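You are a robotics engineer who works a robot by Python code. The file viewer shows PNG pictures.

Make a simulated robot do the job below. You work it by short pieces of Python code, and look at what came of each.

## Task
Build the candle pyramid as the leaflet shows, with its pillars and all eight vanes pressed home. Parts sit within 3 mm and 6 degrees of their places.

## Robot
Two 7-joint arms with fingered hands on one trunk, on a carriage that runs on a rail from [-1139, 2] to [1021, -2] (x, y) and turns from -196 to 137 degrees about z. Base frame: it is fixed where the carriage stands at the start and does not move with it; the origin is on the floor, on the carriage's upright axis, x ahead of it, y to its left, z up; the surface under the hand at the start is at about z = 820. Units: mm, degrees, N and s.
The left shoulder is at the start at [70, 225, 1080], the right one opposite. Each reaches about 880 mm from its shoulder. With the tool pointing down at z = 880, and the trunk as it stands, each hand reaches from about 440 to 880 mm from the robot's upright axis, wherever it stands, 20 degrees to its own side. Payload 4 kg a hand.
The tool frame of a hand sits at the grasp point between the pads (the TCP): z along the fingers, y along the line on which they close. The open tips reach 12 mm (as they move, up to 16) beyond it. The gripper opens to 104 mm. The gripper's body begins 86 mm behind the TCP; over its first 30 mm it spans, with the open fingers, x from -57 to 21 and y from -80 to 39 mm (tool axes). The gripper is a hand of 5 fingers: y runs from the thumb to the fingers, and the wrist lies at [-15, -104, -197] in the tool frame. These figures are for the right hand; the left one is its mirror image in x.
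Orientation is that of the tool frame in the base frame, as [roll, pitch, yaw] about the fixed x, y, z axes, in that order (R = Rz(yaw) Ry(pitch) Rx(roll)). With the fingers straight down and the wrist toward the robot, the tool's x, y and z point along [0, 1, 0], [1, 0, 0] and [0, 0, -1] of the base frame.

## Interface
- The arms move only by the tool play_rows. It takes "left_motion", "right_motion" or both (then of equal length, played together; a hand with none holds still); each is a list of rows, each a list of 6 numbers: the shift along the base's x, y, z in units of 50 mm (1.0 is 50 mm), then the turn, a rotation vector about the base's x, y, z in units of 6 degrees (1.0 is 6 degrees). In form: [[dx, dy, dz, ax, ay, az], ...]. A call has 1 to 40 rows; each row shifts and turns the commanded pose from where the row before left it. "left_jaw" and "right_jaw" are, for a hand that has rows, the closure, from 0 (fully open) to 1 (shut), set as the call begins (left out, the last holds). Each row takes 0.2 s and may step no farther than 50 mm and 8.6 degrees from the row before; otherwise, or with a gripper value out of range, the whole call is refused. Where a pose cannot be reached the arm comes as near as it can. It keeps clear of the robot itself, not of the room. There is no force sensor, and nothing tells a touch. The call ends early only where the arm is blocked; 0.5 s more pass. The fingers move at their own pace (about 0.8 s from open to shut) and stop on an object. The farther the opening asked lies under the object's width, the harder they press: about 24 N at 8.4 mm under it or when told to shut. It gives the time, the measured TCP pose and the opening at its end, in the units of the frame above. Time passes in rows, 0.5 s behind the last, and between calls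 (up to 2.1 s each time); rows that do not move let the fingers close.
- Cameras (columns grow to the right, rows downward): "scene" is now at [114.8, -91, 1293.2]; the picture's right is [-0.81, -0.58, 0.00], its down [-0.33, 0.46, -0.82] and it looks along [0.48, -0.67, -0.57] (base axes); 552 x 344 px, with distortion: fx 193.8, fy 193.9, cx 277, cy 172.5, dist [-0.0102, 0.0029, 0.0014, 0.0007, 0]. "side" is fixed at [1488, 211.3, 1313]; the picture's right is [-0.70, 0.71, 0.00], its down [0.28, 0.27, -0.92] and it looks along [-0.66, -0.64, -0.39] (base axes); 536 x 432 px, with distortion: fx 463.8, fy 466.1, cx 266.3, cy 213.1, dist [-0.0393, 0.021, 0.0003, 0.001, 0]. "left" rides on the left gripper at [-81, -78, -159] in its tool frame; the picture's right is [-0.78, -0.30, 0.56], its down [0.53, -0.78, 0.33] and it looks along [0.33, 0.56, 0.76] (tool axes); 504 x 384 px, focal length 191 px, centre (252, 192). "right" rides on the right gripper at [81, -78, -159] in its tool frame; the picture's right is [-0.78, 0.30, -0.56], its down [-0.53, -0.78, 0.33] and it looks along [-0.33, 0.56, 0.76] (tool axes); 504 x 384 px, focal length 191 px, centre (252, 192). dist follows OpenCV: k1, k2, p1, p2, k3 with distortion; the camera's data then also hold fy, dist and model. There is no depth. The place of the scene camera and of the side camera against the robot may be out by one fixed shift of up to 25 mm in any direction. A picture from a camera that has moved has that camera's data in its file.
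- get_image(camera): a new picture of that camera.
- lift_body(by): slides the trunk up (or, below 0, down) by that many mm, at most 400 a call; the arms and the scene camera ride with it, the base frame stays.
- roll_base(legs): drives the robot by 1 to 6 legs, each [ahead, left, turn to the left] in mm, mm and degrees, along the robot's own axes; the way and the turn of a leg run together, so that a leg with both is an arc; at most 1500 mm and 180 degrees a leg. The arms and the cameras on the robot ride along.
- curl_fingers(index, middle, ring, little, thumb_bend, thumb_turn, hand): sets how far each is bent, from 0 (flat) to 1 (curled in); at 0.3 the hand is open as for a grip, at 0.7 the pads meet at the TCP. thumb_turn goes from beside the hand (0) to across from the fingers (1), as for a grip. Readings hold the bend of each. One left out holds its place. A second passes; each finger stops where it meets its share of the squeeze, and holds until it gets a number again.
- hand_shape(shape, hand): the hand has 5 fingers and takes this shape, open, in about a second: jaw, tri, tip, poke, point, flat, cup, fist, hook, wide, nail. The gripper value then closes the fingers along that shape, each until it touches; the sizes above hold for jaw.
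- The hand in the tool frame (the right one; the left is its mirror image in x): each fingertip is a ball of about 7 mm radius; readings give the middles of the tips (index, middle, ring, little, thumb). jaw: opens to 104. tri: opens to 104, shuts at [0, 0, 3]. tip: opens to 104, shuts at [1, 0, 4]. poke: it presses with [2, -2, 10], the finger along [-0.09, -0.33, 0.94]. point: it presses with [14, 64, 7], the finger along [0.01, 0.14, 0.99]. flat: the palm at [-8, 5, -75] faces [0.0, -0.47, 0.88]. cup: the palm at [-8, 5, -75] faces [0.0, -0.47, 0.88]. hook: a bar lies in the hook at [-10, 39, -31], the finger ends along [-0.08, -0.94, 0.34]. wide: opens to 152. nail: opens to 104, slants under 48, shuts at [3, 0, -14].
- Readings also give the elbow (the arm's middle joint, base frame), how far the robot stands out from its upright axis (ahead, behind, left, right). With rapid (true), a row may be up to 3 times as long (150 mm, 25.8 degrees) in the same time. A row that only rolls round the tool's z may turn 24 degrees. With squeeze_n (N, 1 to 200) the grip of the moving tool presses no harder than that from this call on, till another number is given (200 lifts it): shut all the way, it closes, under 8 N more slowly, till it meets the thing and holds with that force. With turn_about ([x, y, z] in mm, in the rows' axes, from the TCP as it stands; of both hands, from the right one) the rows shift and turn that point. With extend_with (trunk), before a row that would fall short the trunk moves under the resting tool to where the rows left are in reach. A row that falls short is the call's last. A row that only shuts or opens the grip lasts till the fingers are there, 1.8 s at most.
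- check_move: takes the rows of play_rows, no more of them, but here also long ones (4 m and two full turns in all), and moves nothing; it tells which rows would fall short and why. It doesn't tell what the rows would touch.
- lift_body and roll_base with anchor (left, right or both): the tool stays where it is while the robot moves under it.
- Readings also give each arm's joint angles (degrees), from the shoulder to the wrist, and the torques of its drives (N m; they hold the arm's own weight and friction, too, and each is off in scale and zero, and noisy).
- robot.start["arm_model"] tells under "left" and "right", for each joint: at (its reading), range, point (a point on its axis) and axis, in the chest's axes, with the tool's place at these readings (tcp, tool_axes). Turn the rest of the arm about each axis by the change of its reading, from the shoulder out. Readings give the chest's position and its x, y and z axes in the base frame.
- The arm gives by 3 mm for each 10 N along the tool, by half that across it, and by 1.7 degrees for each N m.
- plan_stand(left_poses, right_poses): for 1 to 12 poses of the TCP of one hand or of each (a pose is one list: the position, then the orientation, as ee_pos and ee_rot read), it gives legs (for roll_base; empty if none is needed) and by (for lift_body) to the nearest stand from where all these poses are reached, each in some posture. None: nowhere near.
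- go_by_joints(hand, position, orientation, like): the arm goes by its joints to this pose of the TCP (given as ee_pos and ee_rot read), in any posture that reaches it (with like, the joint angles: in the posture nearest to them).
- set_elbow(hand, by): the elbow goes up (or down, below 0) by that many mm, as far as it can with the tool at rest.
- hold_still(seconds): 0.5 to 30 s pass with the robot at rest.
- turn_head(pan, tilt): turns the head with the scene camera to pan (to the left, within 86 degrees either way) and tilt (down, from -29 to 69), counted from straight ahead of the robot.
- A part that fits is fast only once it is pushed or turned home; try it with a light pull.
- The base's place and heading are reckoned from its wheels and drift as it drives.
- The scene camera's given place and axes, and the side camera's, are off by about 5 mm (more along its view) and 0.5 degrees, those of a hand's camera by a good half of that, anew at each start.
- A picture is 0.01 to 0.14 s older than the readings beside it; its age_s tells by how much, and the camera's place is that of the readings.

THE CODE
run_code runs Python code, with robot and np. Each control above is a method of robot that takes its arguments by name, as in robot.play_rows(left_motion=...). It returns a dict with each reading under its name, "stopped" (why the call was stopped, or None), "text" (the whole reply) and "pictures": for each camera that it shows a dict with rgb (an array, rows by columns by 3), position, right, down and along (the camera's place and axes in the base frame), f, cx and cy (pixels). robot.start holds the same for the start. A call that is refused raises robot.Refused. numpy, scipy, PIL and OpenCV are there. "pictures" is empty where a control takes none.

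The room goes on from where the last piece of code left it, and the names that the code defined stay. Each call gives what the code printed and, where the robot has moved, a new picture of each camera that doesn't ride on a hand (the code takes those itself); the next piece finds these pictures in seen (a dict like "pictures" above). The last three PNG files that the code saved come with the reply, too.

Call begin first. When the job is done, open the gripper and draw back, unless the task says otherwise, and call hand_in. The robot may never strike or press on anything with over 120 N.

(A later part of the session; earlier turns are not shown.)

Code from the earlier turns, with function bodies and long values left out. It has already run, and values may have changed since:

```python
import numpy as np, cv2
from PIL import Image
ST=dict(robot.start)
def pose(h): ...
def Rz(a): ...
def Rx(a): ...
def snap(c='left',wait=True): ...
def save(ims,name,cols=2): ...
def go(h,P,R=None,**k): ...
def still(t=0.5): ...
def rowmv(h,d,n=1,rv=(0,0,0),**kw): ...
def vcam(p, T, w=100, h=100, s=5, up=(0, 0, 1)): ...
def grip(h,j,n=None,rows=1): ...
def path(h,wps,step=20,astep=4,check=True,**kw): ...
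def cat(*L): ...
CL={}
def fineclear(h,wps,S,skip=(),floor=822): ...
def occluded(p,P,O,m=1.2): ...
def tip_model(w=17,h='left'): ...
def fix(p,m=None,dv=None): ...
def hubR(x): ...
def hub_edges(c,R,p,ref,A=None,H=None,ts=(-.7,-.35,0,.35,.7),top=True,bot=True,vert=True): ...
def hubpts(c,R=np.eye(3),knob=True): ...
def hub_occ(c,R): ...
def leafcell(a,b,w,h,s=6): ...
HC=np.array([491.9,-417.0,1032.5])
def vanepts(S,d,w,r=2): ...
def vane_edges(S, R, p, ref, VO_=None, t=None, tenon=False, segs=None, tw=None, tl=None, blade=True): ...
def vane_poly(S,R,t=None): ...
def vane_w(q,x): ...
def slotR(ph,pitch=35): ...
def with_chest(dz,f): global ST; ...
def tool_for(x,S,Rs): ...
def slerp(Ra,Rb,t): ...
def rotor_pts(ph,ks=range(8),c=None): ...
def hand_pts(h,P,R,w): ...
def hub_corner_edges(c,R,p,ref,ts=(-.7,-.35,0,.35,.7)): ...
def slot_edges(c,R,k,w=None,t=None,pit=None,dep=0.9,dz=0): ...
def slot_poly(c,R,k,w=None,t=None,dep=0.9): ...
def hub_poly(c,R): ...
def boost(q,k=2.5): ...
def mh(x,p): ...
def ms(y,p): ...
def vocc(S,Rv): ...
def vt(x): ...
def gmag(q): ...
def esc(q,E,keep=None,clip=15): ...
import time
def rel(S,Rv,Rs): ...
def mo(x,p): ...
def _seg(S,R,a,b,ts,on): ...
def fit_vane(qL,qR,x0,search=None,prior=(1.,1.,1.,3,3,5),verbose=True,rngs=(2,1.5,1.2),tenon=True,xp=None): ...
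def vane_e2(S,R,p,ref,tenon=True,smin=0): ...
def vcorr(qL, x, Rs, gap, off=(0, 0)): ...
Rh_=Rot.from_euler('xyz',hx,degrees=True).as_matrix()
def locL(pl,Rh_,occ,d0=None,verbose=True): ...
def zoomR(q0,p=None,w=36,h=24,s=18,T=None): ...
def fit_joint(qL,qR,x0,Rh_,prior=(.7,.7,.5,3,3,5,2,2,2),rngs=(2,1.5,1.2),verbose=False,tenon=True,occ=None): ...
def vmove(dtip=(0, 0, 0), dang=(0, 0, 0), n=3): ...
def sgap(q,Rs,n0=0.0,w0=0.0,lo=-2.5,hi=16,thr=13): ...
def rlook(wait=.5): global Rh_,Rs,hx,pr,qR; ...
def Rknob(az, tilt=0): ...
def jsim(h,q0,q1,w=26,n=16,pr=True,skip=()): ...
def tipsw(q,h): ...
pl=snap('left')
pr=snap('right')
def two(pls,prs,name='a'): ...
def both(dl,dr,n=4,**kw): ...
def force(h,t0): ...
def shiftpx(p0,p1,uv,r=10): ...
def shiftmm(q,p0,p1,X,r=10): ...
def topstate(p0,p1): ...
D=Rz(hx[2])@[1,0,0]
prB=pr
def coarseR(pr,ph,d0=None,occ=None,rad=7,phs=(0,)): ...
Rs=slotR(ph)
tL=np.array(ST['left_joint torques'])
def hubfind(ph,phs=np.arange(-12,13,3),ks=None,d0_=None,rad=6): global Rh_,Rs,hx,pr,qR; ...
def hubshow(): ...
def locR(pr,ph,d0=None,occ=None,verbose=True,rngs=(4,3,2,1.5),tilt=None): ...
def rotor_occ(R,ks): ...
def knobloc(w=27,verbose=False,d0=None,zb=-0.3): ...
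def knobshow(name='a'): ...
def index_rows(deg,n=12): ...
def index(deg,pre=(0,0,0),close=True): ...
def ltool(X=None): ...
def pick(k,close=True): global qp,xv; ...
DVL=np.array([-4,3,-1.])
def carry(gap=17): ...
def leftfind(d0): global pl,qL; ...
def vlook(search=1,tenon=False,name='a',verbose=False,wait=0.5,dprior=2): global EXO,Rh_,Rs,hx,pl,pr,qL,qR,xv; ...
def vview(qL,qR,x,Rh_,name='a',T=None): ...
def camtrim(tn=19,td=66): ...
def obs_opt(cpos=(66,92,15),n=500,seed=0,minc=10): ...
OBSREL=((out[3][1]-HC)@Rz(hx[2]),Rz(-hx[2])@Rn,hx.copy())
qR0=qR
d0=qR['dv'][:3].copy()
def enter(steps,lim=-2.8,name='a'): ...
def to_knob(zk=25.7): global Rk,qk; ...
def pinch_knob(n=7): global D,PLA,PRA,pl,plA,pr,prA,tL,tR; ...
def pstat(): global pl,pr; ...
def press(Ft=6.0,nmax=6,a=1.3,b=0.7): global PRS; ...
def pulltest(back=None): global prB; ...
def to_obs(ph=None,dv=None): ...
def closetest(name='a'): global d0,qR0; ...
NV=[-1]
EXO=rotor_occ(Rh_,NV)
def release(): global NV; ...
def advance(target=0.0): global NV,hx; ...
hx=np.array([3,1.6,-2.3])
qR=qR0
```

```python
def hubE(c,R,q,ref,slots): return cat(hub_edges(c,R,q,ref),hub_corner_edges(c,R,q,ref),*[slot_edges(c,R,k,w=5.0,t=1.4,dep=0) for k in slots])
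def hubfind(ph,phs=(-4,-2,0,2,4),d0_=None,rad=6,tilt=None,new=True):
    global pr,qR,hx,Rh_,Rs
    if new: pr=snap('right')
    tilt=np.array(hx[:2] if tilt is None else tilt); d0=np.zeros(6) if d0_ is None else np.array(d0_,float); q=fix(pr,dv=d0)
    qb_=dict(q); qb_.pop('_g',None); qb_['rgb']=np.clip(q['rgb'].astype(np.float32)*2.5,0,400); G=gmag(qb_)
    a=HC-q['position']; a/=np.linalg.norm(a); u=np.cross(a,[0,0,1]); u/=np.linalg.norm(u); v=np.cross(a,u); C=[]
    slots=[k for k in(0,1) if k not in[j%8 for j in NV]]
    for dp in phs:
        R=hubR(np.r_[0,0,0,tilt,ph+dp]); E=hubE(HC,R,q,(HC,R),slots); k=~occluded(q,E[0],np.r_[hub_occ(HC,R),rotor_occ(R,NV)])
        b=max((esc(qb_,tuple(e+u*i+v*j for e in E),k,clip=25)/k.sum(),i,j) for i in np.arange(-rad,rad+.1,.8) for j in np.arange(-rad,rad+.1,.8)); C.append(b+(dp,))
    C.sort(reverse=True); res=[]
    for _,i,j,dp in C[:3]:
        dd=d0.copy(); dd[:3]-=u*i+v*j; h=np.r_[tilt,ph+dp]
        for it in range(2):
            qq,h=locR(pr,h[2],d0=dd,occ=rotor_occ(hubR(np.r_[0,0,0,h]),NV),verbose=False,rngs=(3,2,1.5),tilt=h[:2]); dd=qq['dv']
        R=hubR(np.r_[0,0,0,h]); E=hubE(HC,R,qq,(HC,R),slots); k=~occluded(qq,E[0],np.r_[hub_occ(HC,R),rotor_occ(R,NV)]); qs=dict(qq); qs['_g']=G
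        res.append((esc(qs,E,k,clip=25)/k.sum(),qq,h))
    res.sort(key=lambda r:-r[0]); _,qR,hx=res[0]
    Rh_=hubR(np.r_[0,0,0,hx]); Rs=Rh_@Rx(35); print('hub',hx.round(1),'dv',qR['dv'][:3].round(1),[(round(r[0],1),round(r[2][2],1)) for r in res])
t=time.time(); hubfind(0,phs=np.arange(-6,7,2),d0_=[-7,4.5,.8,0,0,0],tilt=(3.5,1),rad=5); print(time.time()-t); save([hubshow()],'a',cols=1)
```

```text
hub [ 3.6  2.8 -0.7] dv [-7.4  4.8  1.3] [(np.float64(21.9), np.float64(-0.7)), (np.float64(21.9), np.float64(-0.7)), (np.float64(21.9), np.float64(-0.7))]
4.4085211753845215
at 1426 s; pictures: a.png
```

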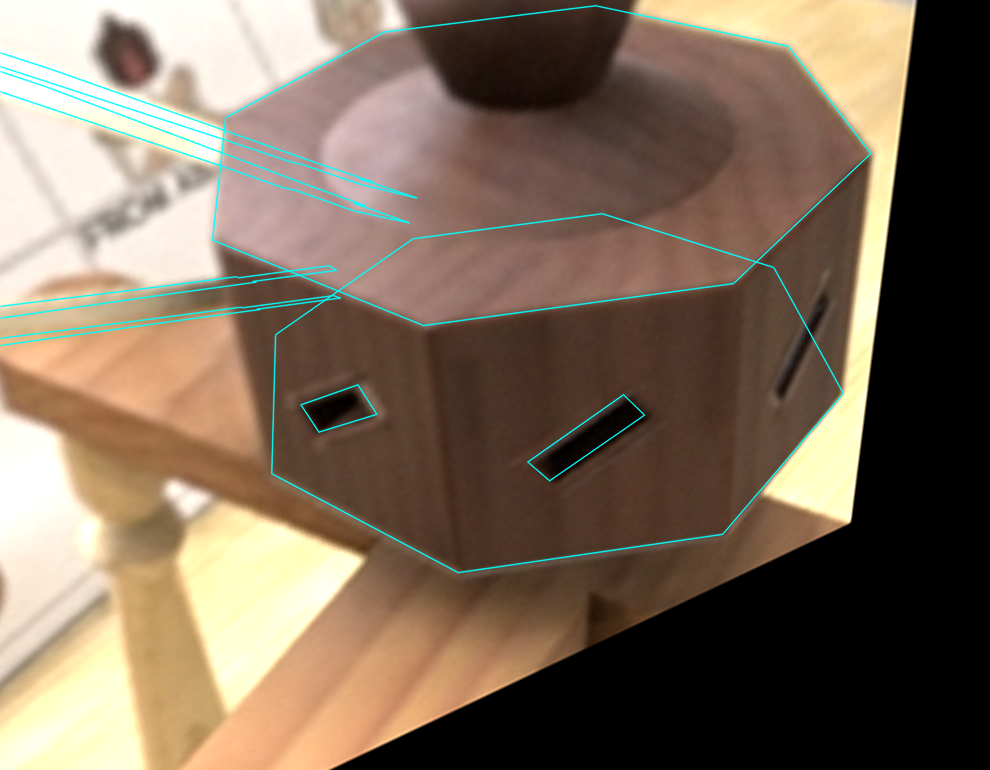

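```python
def fetch(k,gap=15):
    global EXO,DVL
    CL['rotor']=rotor_pts(hx[2],ks=NV); CL['hub']=hubpts(HC,Rh_)
    pick(k); im=np.array(Image.open('a.png')); Image.fromarray(im).save('b.png')
    DVL=qR['dv'][:3]*[1,1,0]+[-1,-1.5,-1]
    carry(gap); EXO=rotor_occ(Rh_,NV); leftfind(DVL); return vlook(2,tenon=True,wait=0)
r=fetch(3)
```

```text
((33.0, 'crack', [15.0, -104.0, -197.0]), [660.0, -425.0, 1028.0]) (28.9, 'hub', 6, array([ 671., -425., 1040.]))
left at [ 913.  -582.6  966.4] err [-1.86  0.32  0.37] q [11.8, 30.9, -14.6, 94.4, 18.0, -57.9, 23.2] elbow [992.8, -150.5, 1125.5] tips [[-0.2, 19.2, 3.5], [8.2, -2.9, -47.9], [0.0, -18.9, 2.9]]
hover [  0.8  -0.2 -37.8] [-0.1  0.4 -0.2]
down [-0.5 -0.4 -1. ]
gap 7.3 tips [[-0.7, 9.7, 4.8], [7.9, -3.6, -47.9], [25.6, -7.0, -56.0], [35.9, -8.3, -61.5], [-0.4, -9.5, 3.0]]
gap 0.2 tips [[-2.7, 6.9, 4.3], [7.9, -4.5, -53.4], [24.8, -7.1, -61.1], [36.0, -6.4, -66.6], [0.4, -5.7, 2.9]]
((12.4, 'vane4', [16.0, 0.0, 24.0]), [917.0, -582.0, 969.0]) (12.9, 'hub', 6, array([ 638., -421., 1026.]))
left at [ 635.3 -422.5 1027. ] err [-3.11 -1.25  0.69] q [-3.2, 2.8, -5.0, 68.6, 137.7, -76.8, -76.5] elbow [833.3, -71.1, 1070.0] tips [[-2.7, 6.9, 4.3], [7.9, -1.5, -58.5], [0.4, -5.7, 2.9]]
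left dv [-8.1  2.6 -1. ]
tip [11.56  1.1   1.62] ang [-2.  -0.6 -0.2] hub [ 3.6  2.7 -0.3] dvR [-7.3  4.8  1.4] dvL [-7.8  3.2 -1.1] xv [0.  1.6 3.5 5.7 0.6 7.1]
at 1447 s; pictures: scene, side, b.png, a.png
```

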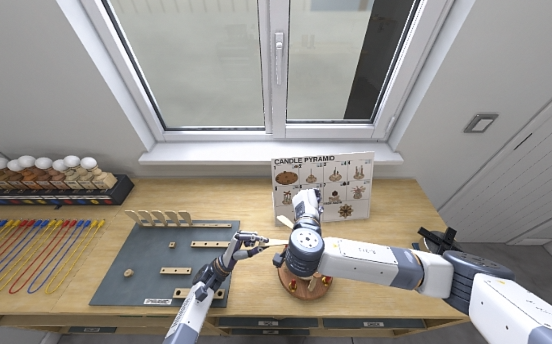

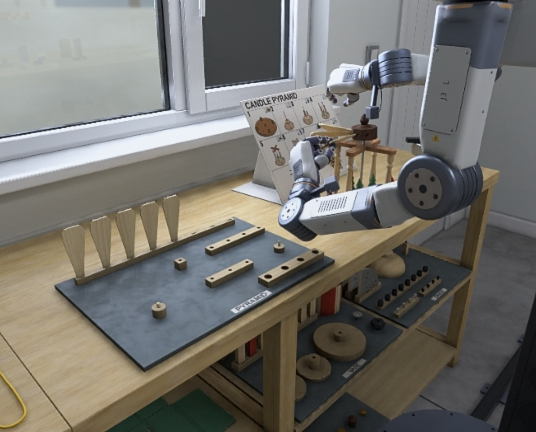

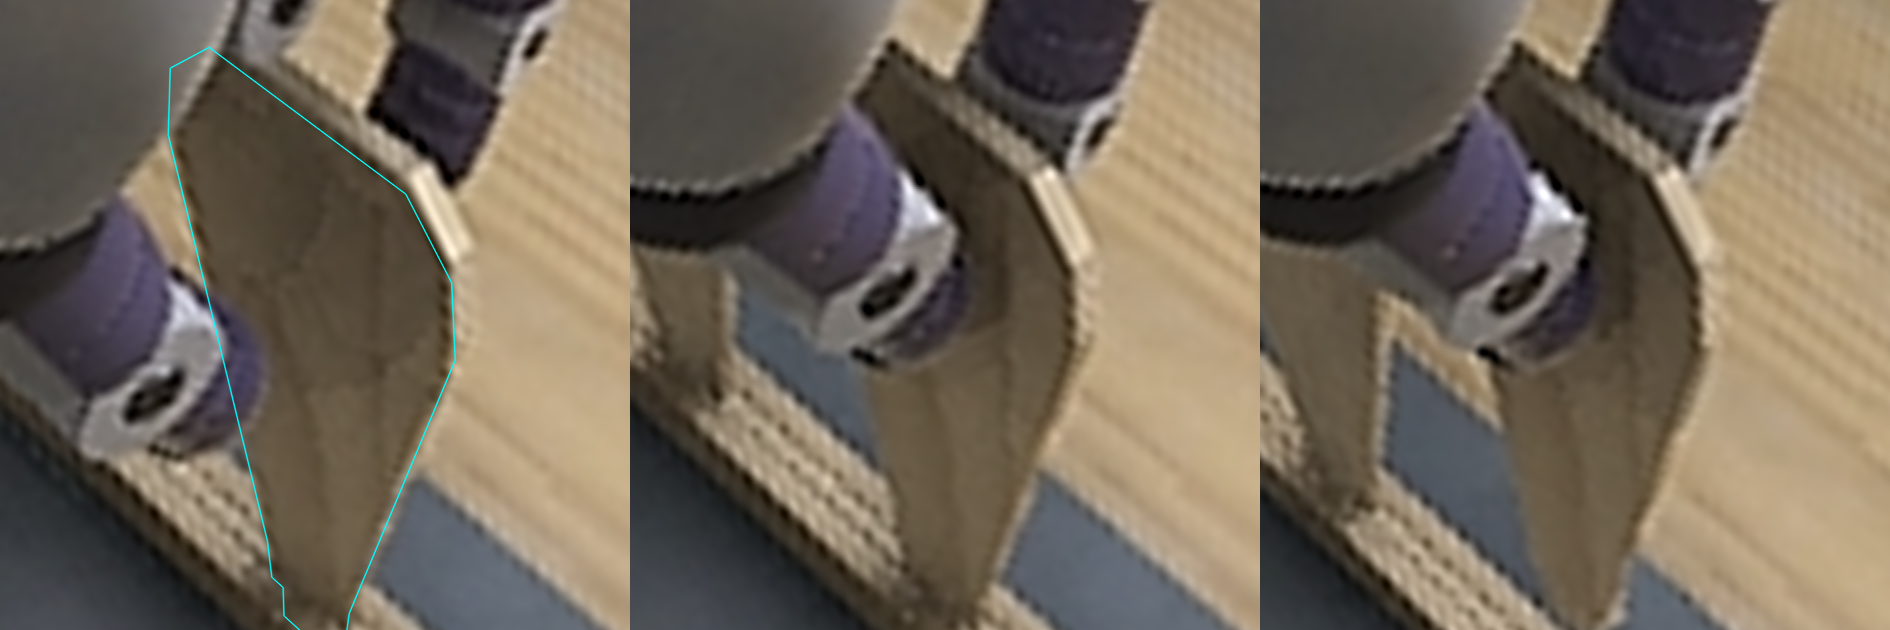

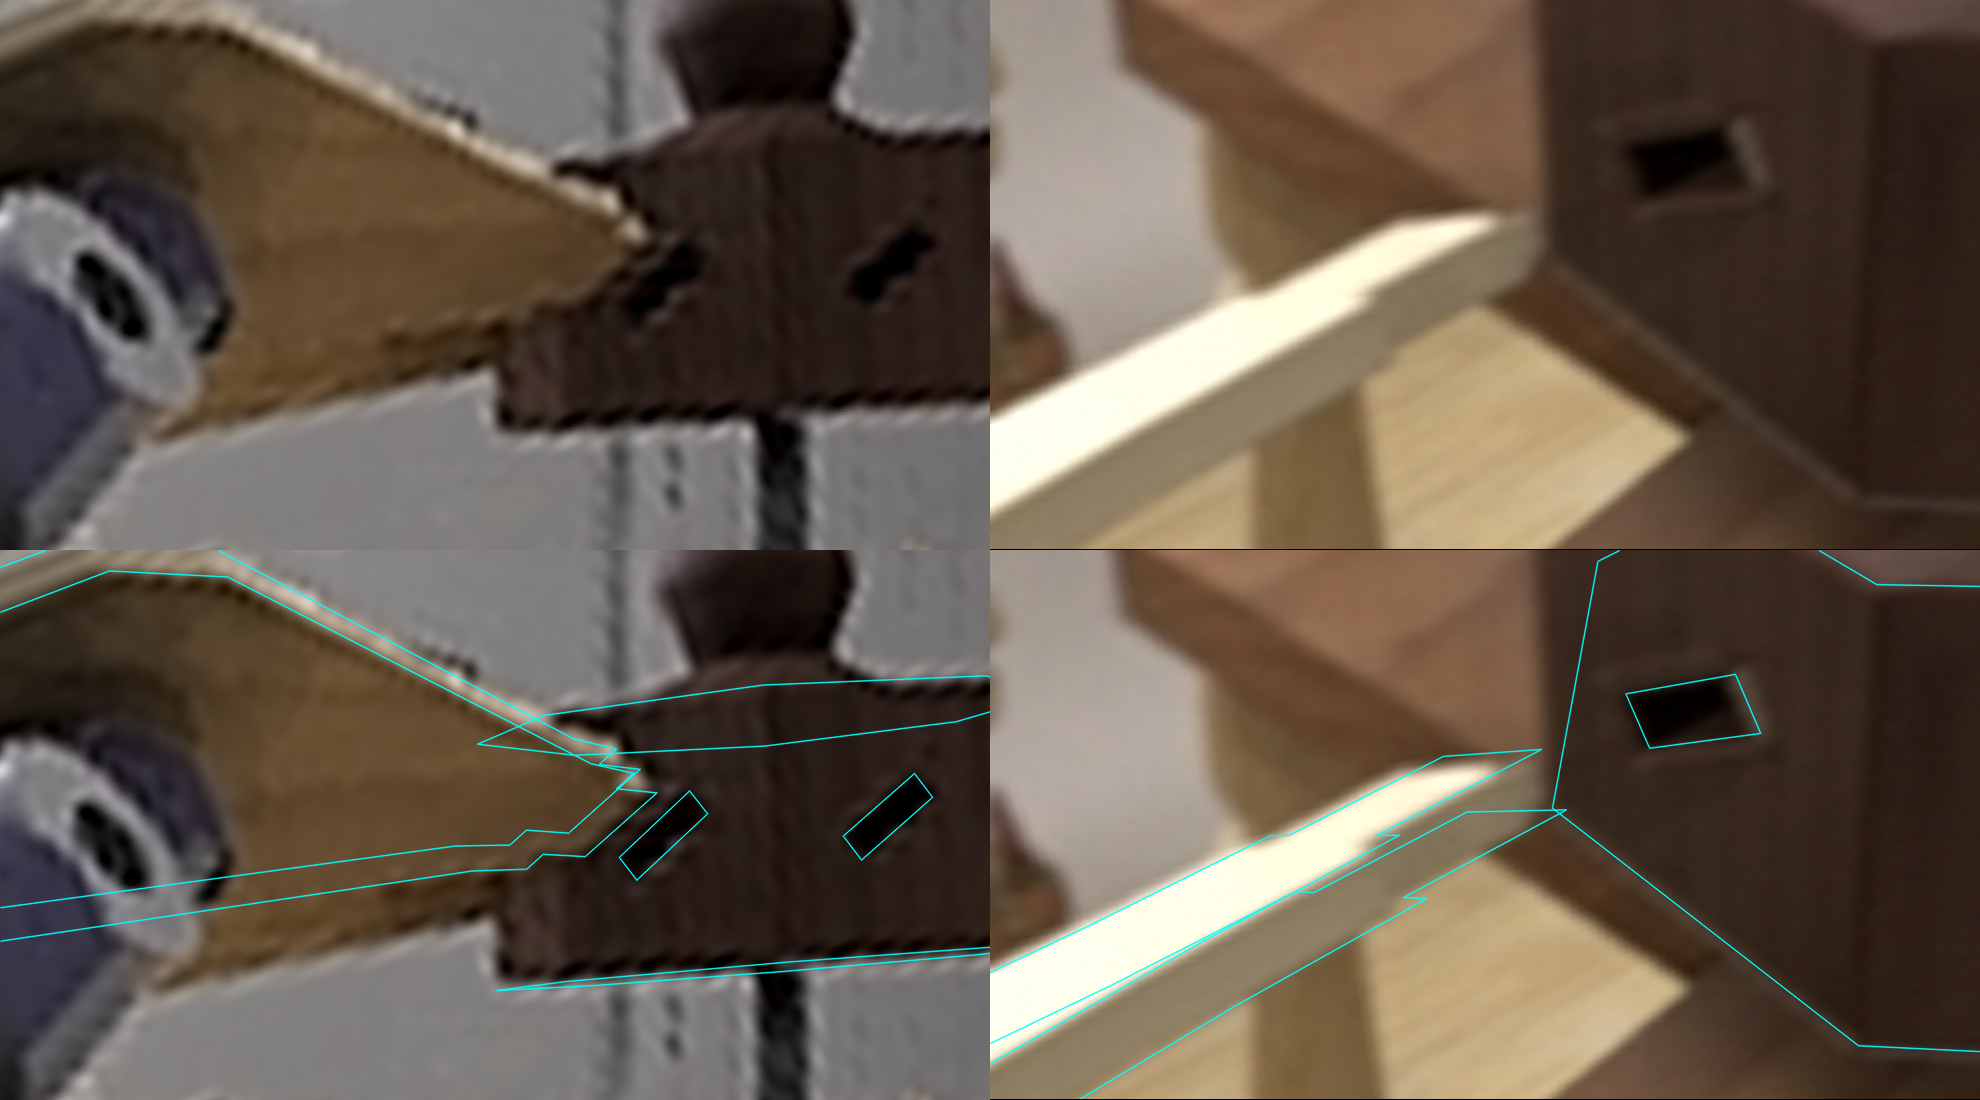

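```python
def align(r):
    global qR0,d0
    T=np.array([0,0.4,0.3]); A=np.array([-0.8,0,0])
    e=T-r[0]; e[0]=6-r[0][0]; vmove(e,A-r[1],4); r=vlook(1,tenon=True,name=None)
    e=(T-r[0])*.85; e[0]=2.6-r[0][0]; da=A-r[1]; vmove(e,np.where(np.abs(da)>1,da*.8,0),3); r=vlook(1,tenon=True)
    for i in range(3):
        e=T-r[0]; da=A-r[1]
        if abs(e[1])<1.0 and abs(e[2])<0.5 and abs(da[0])<2: break
        e*=.8; e[0]=2.3-r[0][0]; vmove(e,np.where(np.abs(da)>1.2,da*.8,0),3); r=vlook(1,tenon=True)
    qR0=qR; d0=qR['dv'][:3].copy(); return r
r=align(r)
```

```text
tip [6.79 0.35 0.1 ] ang [-1.3  0.2  0.1] hub [ 3.7  2.7 -0.4] dvR [-7.4  4.8  1.3] dvL [-8.7  4.8 -0.8] xv [-0.   1.5  3.5  5.6  0.6  7.2]
tip [ 3.98 -0.07  0.04] ang [-1.3 -0.3 -0.8] hub [3.7 2.5 0.6] dvR [-7.5  4.7  1.3] dvL [-9.   5.2 -1.5] xv [0.1 1.7 3.8 5.7 0.6 7.2]
at 1451 s; pictures: scene, side, a.png
```

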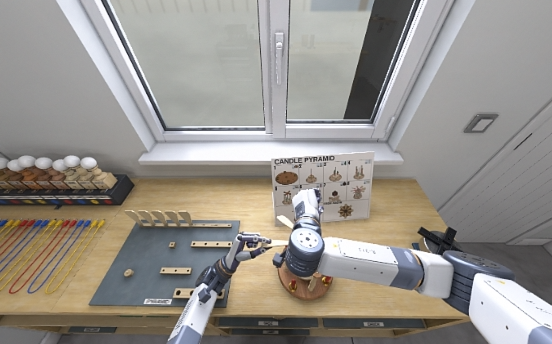

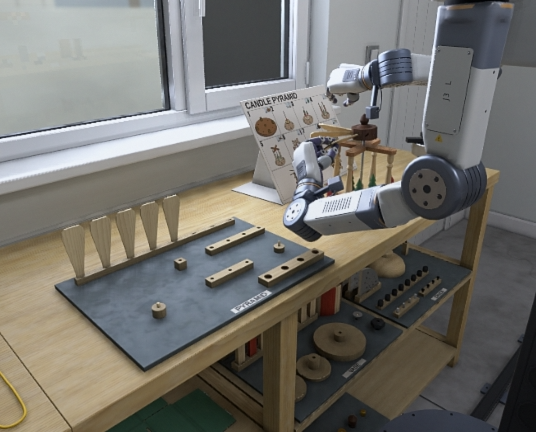

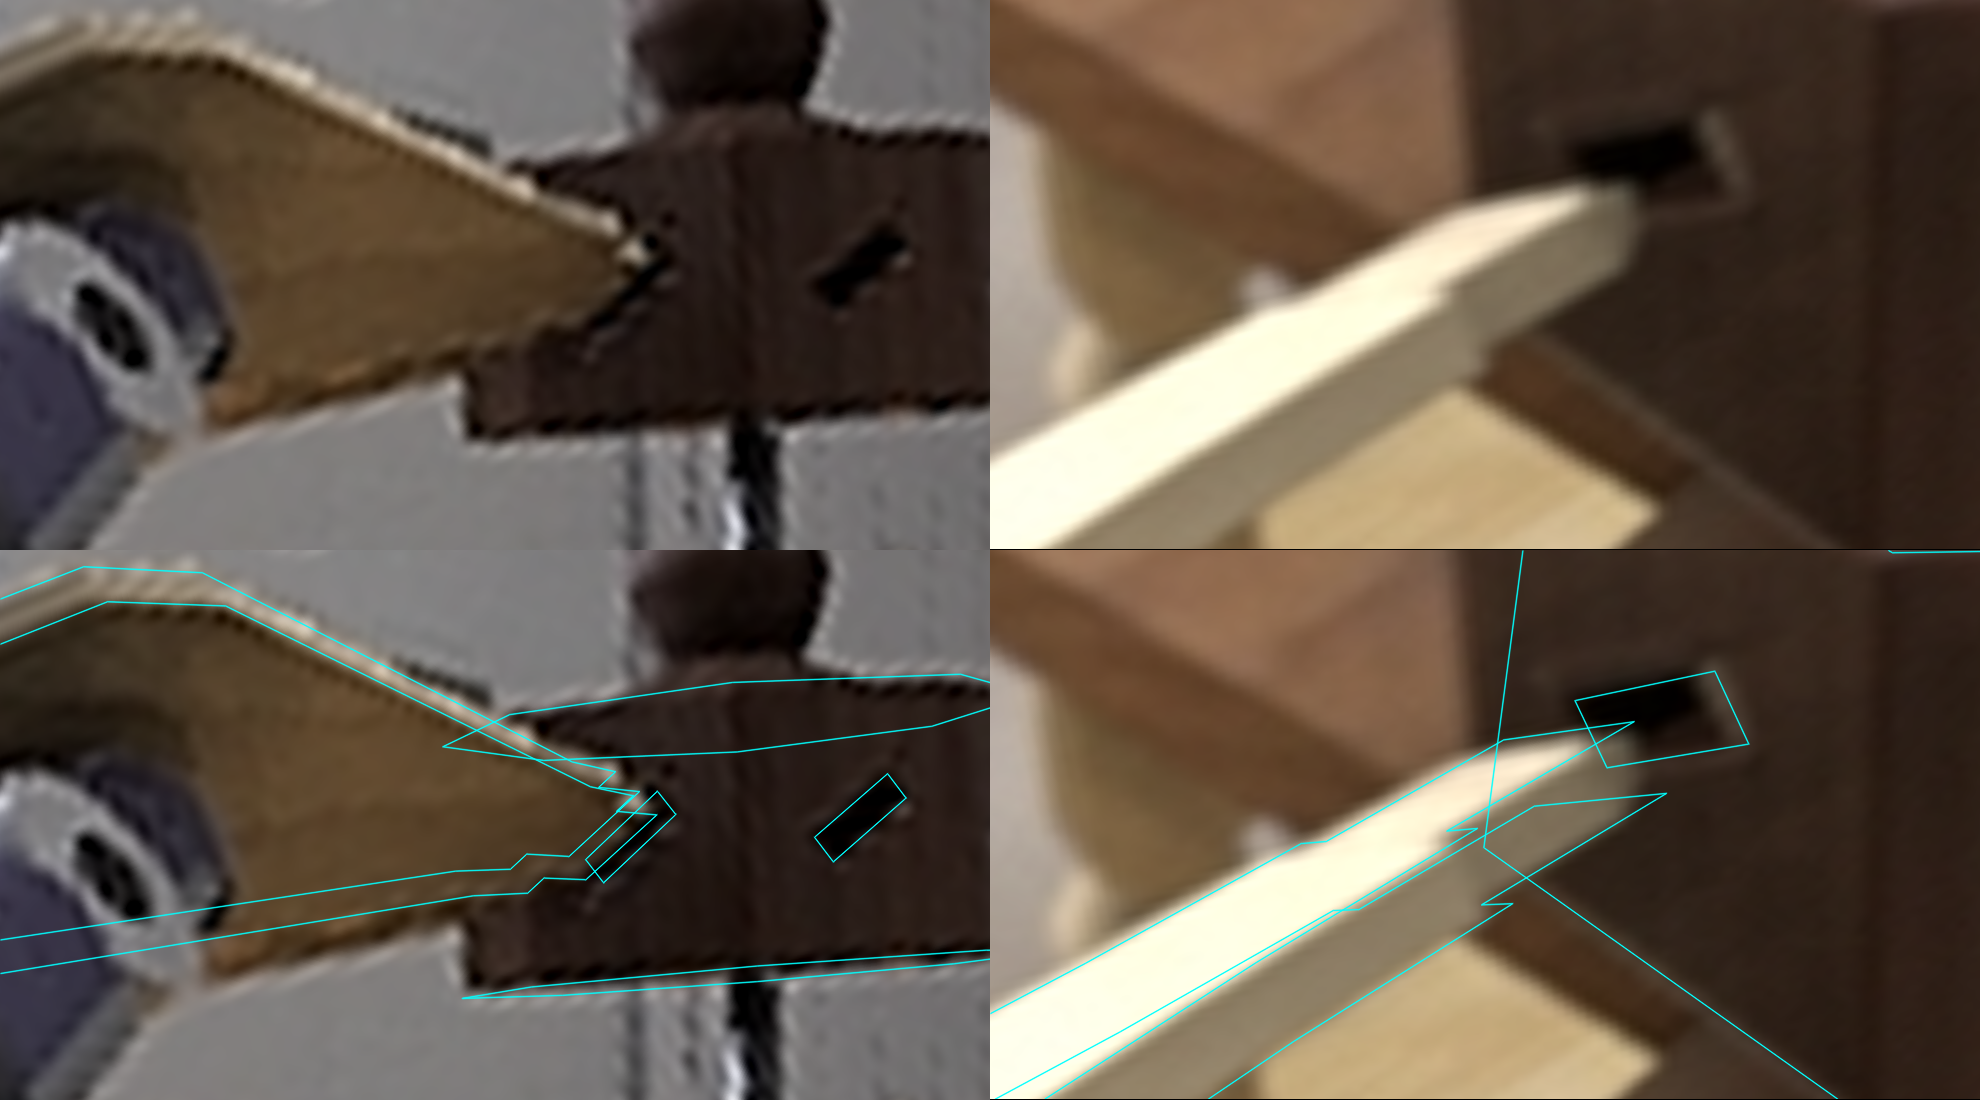

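```python
def rlook(wait=.5):
    global pr,qR,hx,Rh_,Rs
    if wait: still(wait)
    pr=snap('right'); vo=np.r_[vocc(HC+Rs[:,0]*33,Rs),EXO]
    q,h=locR(pr,hx[2],d0=qR['dv'],occ=vo,verbose=False)
    if np.abs(h-hx).max()>1.3 or np.linalg.norm(q['dv']-qR['dv'])>1.3:
        NV.append(0); hubfind(hx[2],phs=(-1.5,0,1.5),d0_=qR['dv'],rad=4,new=False); NV.pop()
    else: qR,hx=q,h
    Rh_=hubR(np.r_[0,0,0,hx]); Rs=Rh_@Rx(35)
    mvd=(d0-qR['dv'][:3])@Rz(hx[2]); print('hub moved',mvd.round(2),hx.round(1),'L',pose('left')[0],'gap',sgap(qR,Rs)); return mvd
def enter(total,lim=-2.8,name='a'):
    ims=[]; done=0
    while done<total+3.5:
        st=2 if done<total-2 else 1.2
        rowmv('left',-Rs[:,0]*st,3); done+=st; m=rlook(); ims.append(zoomR(qR0,pr,s=16.5,w=30,h=22)); g=sgap(qR,Rs)
        if m[0]<lim or (done>=total-2 and m[0]<-0.6 and len(g) and g[-1][0]<0.85): break
    save(ims,name,cols=4); return m
vmove([-1.8,.4,.3]); r=vlook(1,tenon=True,name='b')
if abs(r[0][1]-.4)<1.0 and abs(r[0][2]-.3)<.55:
    qR0=qR; d0=qR['dv'][:3].copy(); m=enter(r[0][0]+9)
```

```text
tip [0.99 0.37 0.67] ang [-1.2 -0.3 -0.7] hub [3.7 2.5 0.6] dvR [-7.5  4.7  1.2] dvL [-7.8  4.4 -1.6] xv [0.2 1.8 4.  5.8 0.7 7.2]
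hub moved [-0.2  -0.04 -0.06] [3.7 2.5 0.6] L [ 623.1 -420.3 1026.3] gap [(0.9, 17), (3.1, 22), (9.8, 50)]
hub moved [ 0.46  0.09 -0.  ] [3.8 2.6 0.9] L [ 621.9 -419.4 1026.8] gap [(1.2, 23), (7.4, 25)]
hub moved [0.54 0.08 0.02] [3.7 2.6 1.1] L [ 619.4 -419.8 1026.4] gap [(1.2, 21), (5.0, 49)]
hub moved [0.56 0.07 0.04] [3.7 2.6 1.1] L [ 617.1 -420.8 1024.8] gap [(1.2, 21), (2.9, 37)]
hub moved [0.5  0.06 0.01] [3.7 2.6 1.1] L [ 616.3 -420.2 1024.2] gap [(1.6, 36)]
hub moved [ 0.25 -0.   -0.07] [3.9 2.7 1.9] L [ 613.4 -419.6 1026.2] gap [(0.6, 37)]
hub [3.9 2.2 1.5] dv [-6.   5.   1.3] [(np.float64(22.5), np.float64(1.5)), (np.float64(22.5), np.float64(1.5)), (np.float64(22.5), np.float64(1.5))]
hub moved [-1.5  -0.24 -0.07] [3.9 2.2 1.5] L [ 612.6 -419.7 1026.1] gap [(0.4, 31)]
at 1462 s; pictures: scene, side, b.png, a.png
```

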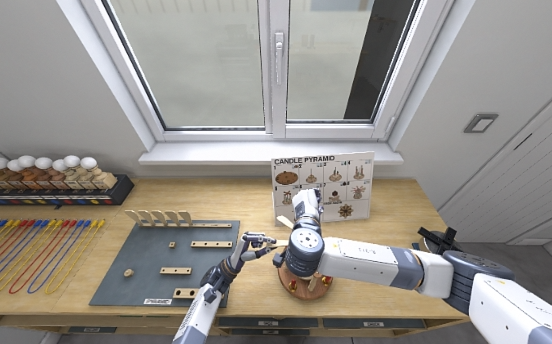

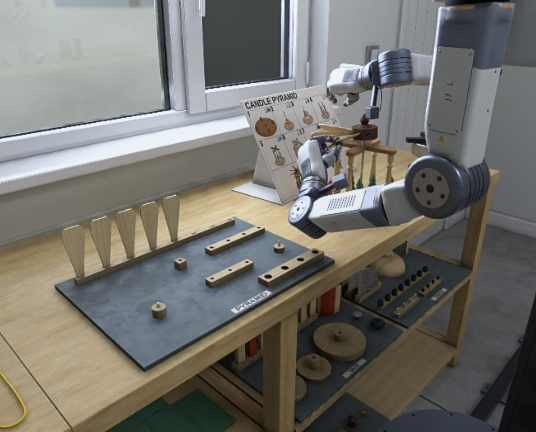

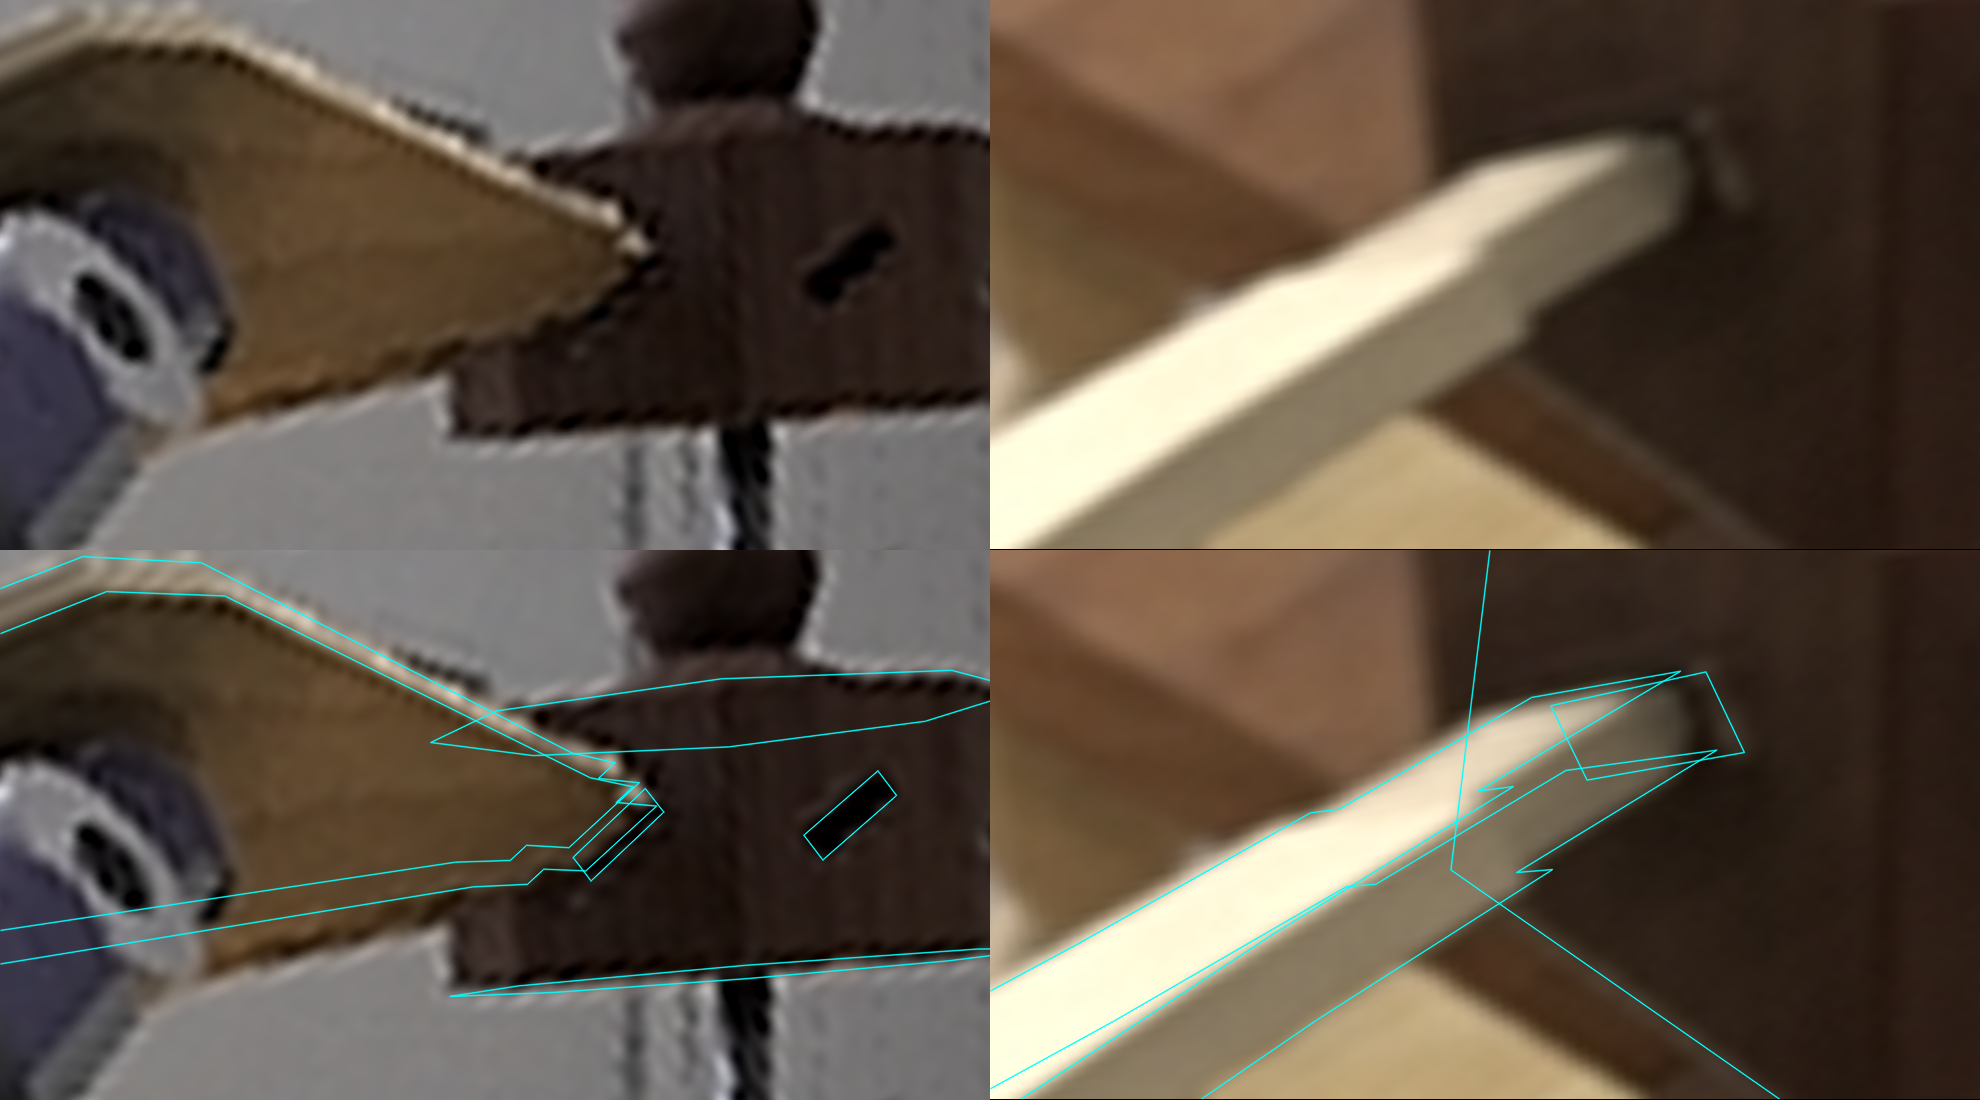

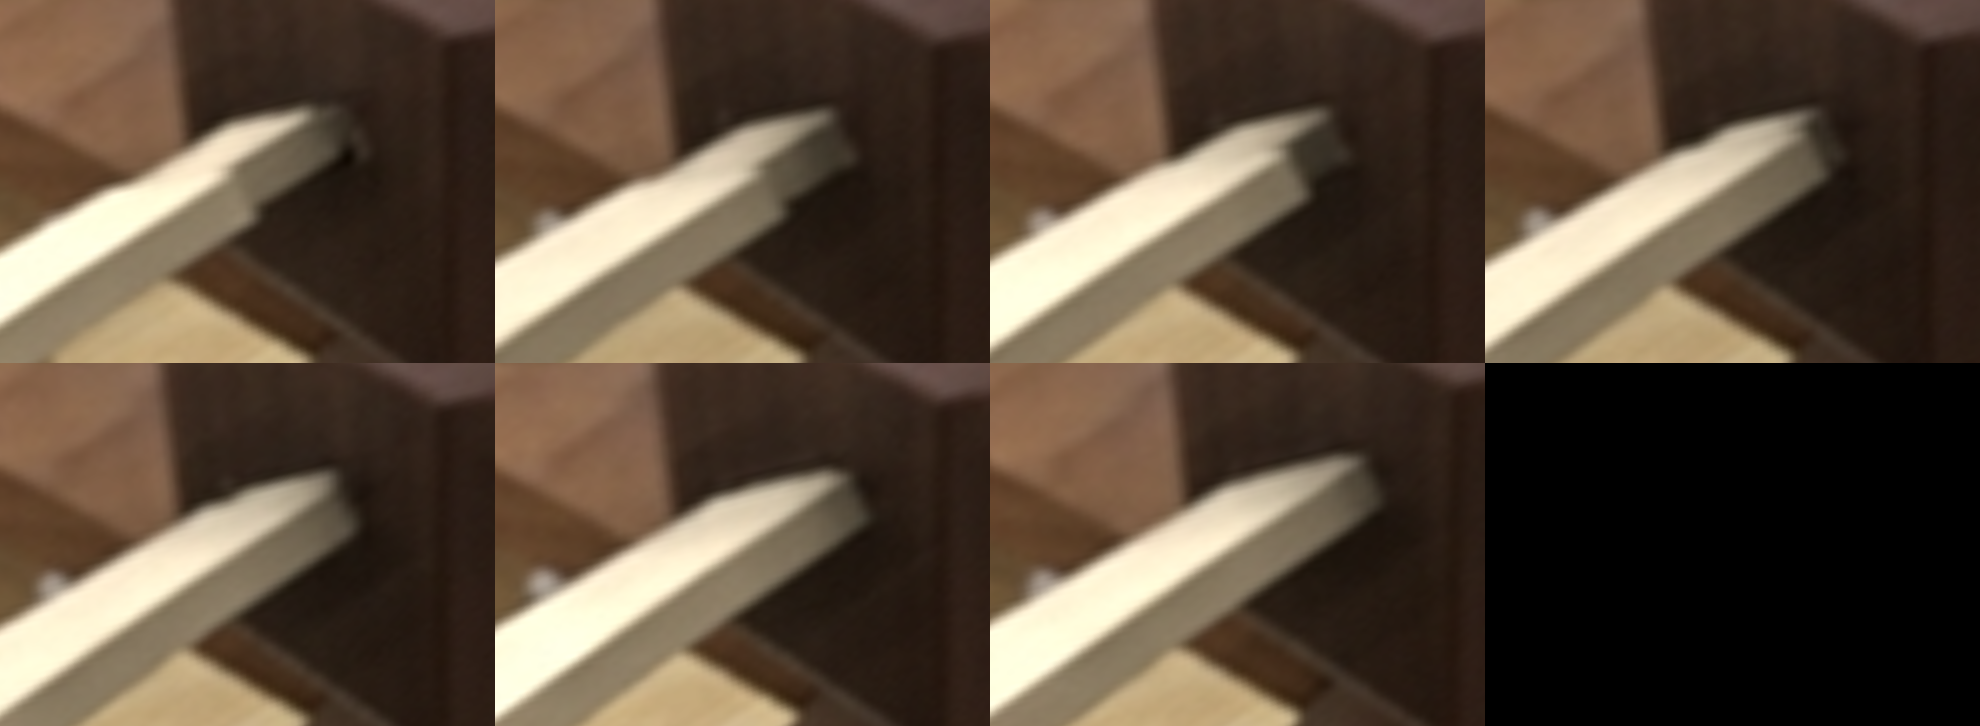

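```python
to_knob(); pinch_knob(); Image.open('a.png').save('b.png')
if ST['right_finger_gap']<22: press(Ft=6.5)
```

```text
((18.0, 'hub', [0.0, -28.0, 2.0]), [496.0, -423.0, 1094.0])
right at [ 493.7 -421.6 1093. ] err [-2.75  1.41 -1.15] q [46.5, 34.8, -52.0, 91.8, 100.9, -90.8, -35.0] elbow [189.2, -293.1, 1218.0] tips [[-0.3, 28.1, 3.8], [-8.7, -4.0, -47.4], [-0.9, -27.5, 2.9]]
knob err [  5.4  -3.2 -31.7] [-6.6  3.9 -0.3]
knob err [-1.4 -0.3 -2.5] [-5.4  4.2 -0.3]
knob err [ 0.6  1.  -0.8] [-5.6  3.4 -0.3] [ 498.9 -426.1 1064. ]
knob err [-1.1  0.  -1.2] [-6.2  4.  -0.3] [ 500.7 -425.8 1062.5]
knob err [ 1.1  0.  -0.7] [-5.8  3.9 -0.3] [ 498.5 -425.3 1061.5]
gap 27.0 tips [[-0.1, 20.0, 3.4], [-8.7, -4.0, -47.4], [-25.1, -6.8, -54.5], [-36.1, -8.2, -62.1], [0.3, -19.5, 1.9]]
gap 16.0 tips [[-1.1, 12.9, 3.6], [-7.7, -3.4, -50.0], [-25.1, -7.5, -58.2], [-36.4, -7.7, -63.6], [0.0, -16.9, 2.6]]
on closing hub [-0.   0.2] cross [-0.   0.2] base [0.  0.1] 15.7 [0.9, 12.9, 3.6] [0.0, -16.9, 2.6]
L [-0.8  1.5  0.2] R [-0.2  0.6 -0.3] FL [-0.7  0.5 -0.3] FR [ 2.3 -0.5 -2.7] hub [-0.6 -0. ] cross [-1.1  0.2] base [-1.   0.3] thumbR -16.9
L [-0.8 -0.4 -0.1] R [ 0.5 -0.4 -0.5] FL [-2.3  0.  -1.3] FR [ 3.1 -0.2 -1.1] hub [-1.2  0. ] cross [-2.1  0.2] base [-1.8  0.3] thumbR -16.9
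L [-1.1 -0.7 -0.1] R [ 0.5 -0.4 -0.5] FL [-3.9  0.  -0.4] FR [ 3.  -0.5 -2.3] hub [-1.4 -0. ] cross [-2.2  0.1] base [-1.9  0.2] thumbR -16.9
L [-1.1  0.2  0. ] R [ 2.9  1.2 -0.1] FL [-5.2  1.1  0.1] FR [ 5.1 -0.5 -2.8] hub [-2.   0.1] cross [-3.3  0.3] base [-2.7  0.2] thumbR -18.1
L [-4.   0.1  0.6] R [ 4.8  1.3 -0.9] FL [-1.8 -0.2  0.3] FR [ 3.3 -1.3 -2.6] hub [-2.5  0.4] cross [-4.2  0.5] base [-4.4  0.1] thumbR -18.1
pressed (6.5, 3.5, np.float64(2.533296631099352)) peak 5.1273107504894915
at 1485 s; pictures: scene, side, b.png, a.png
```

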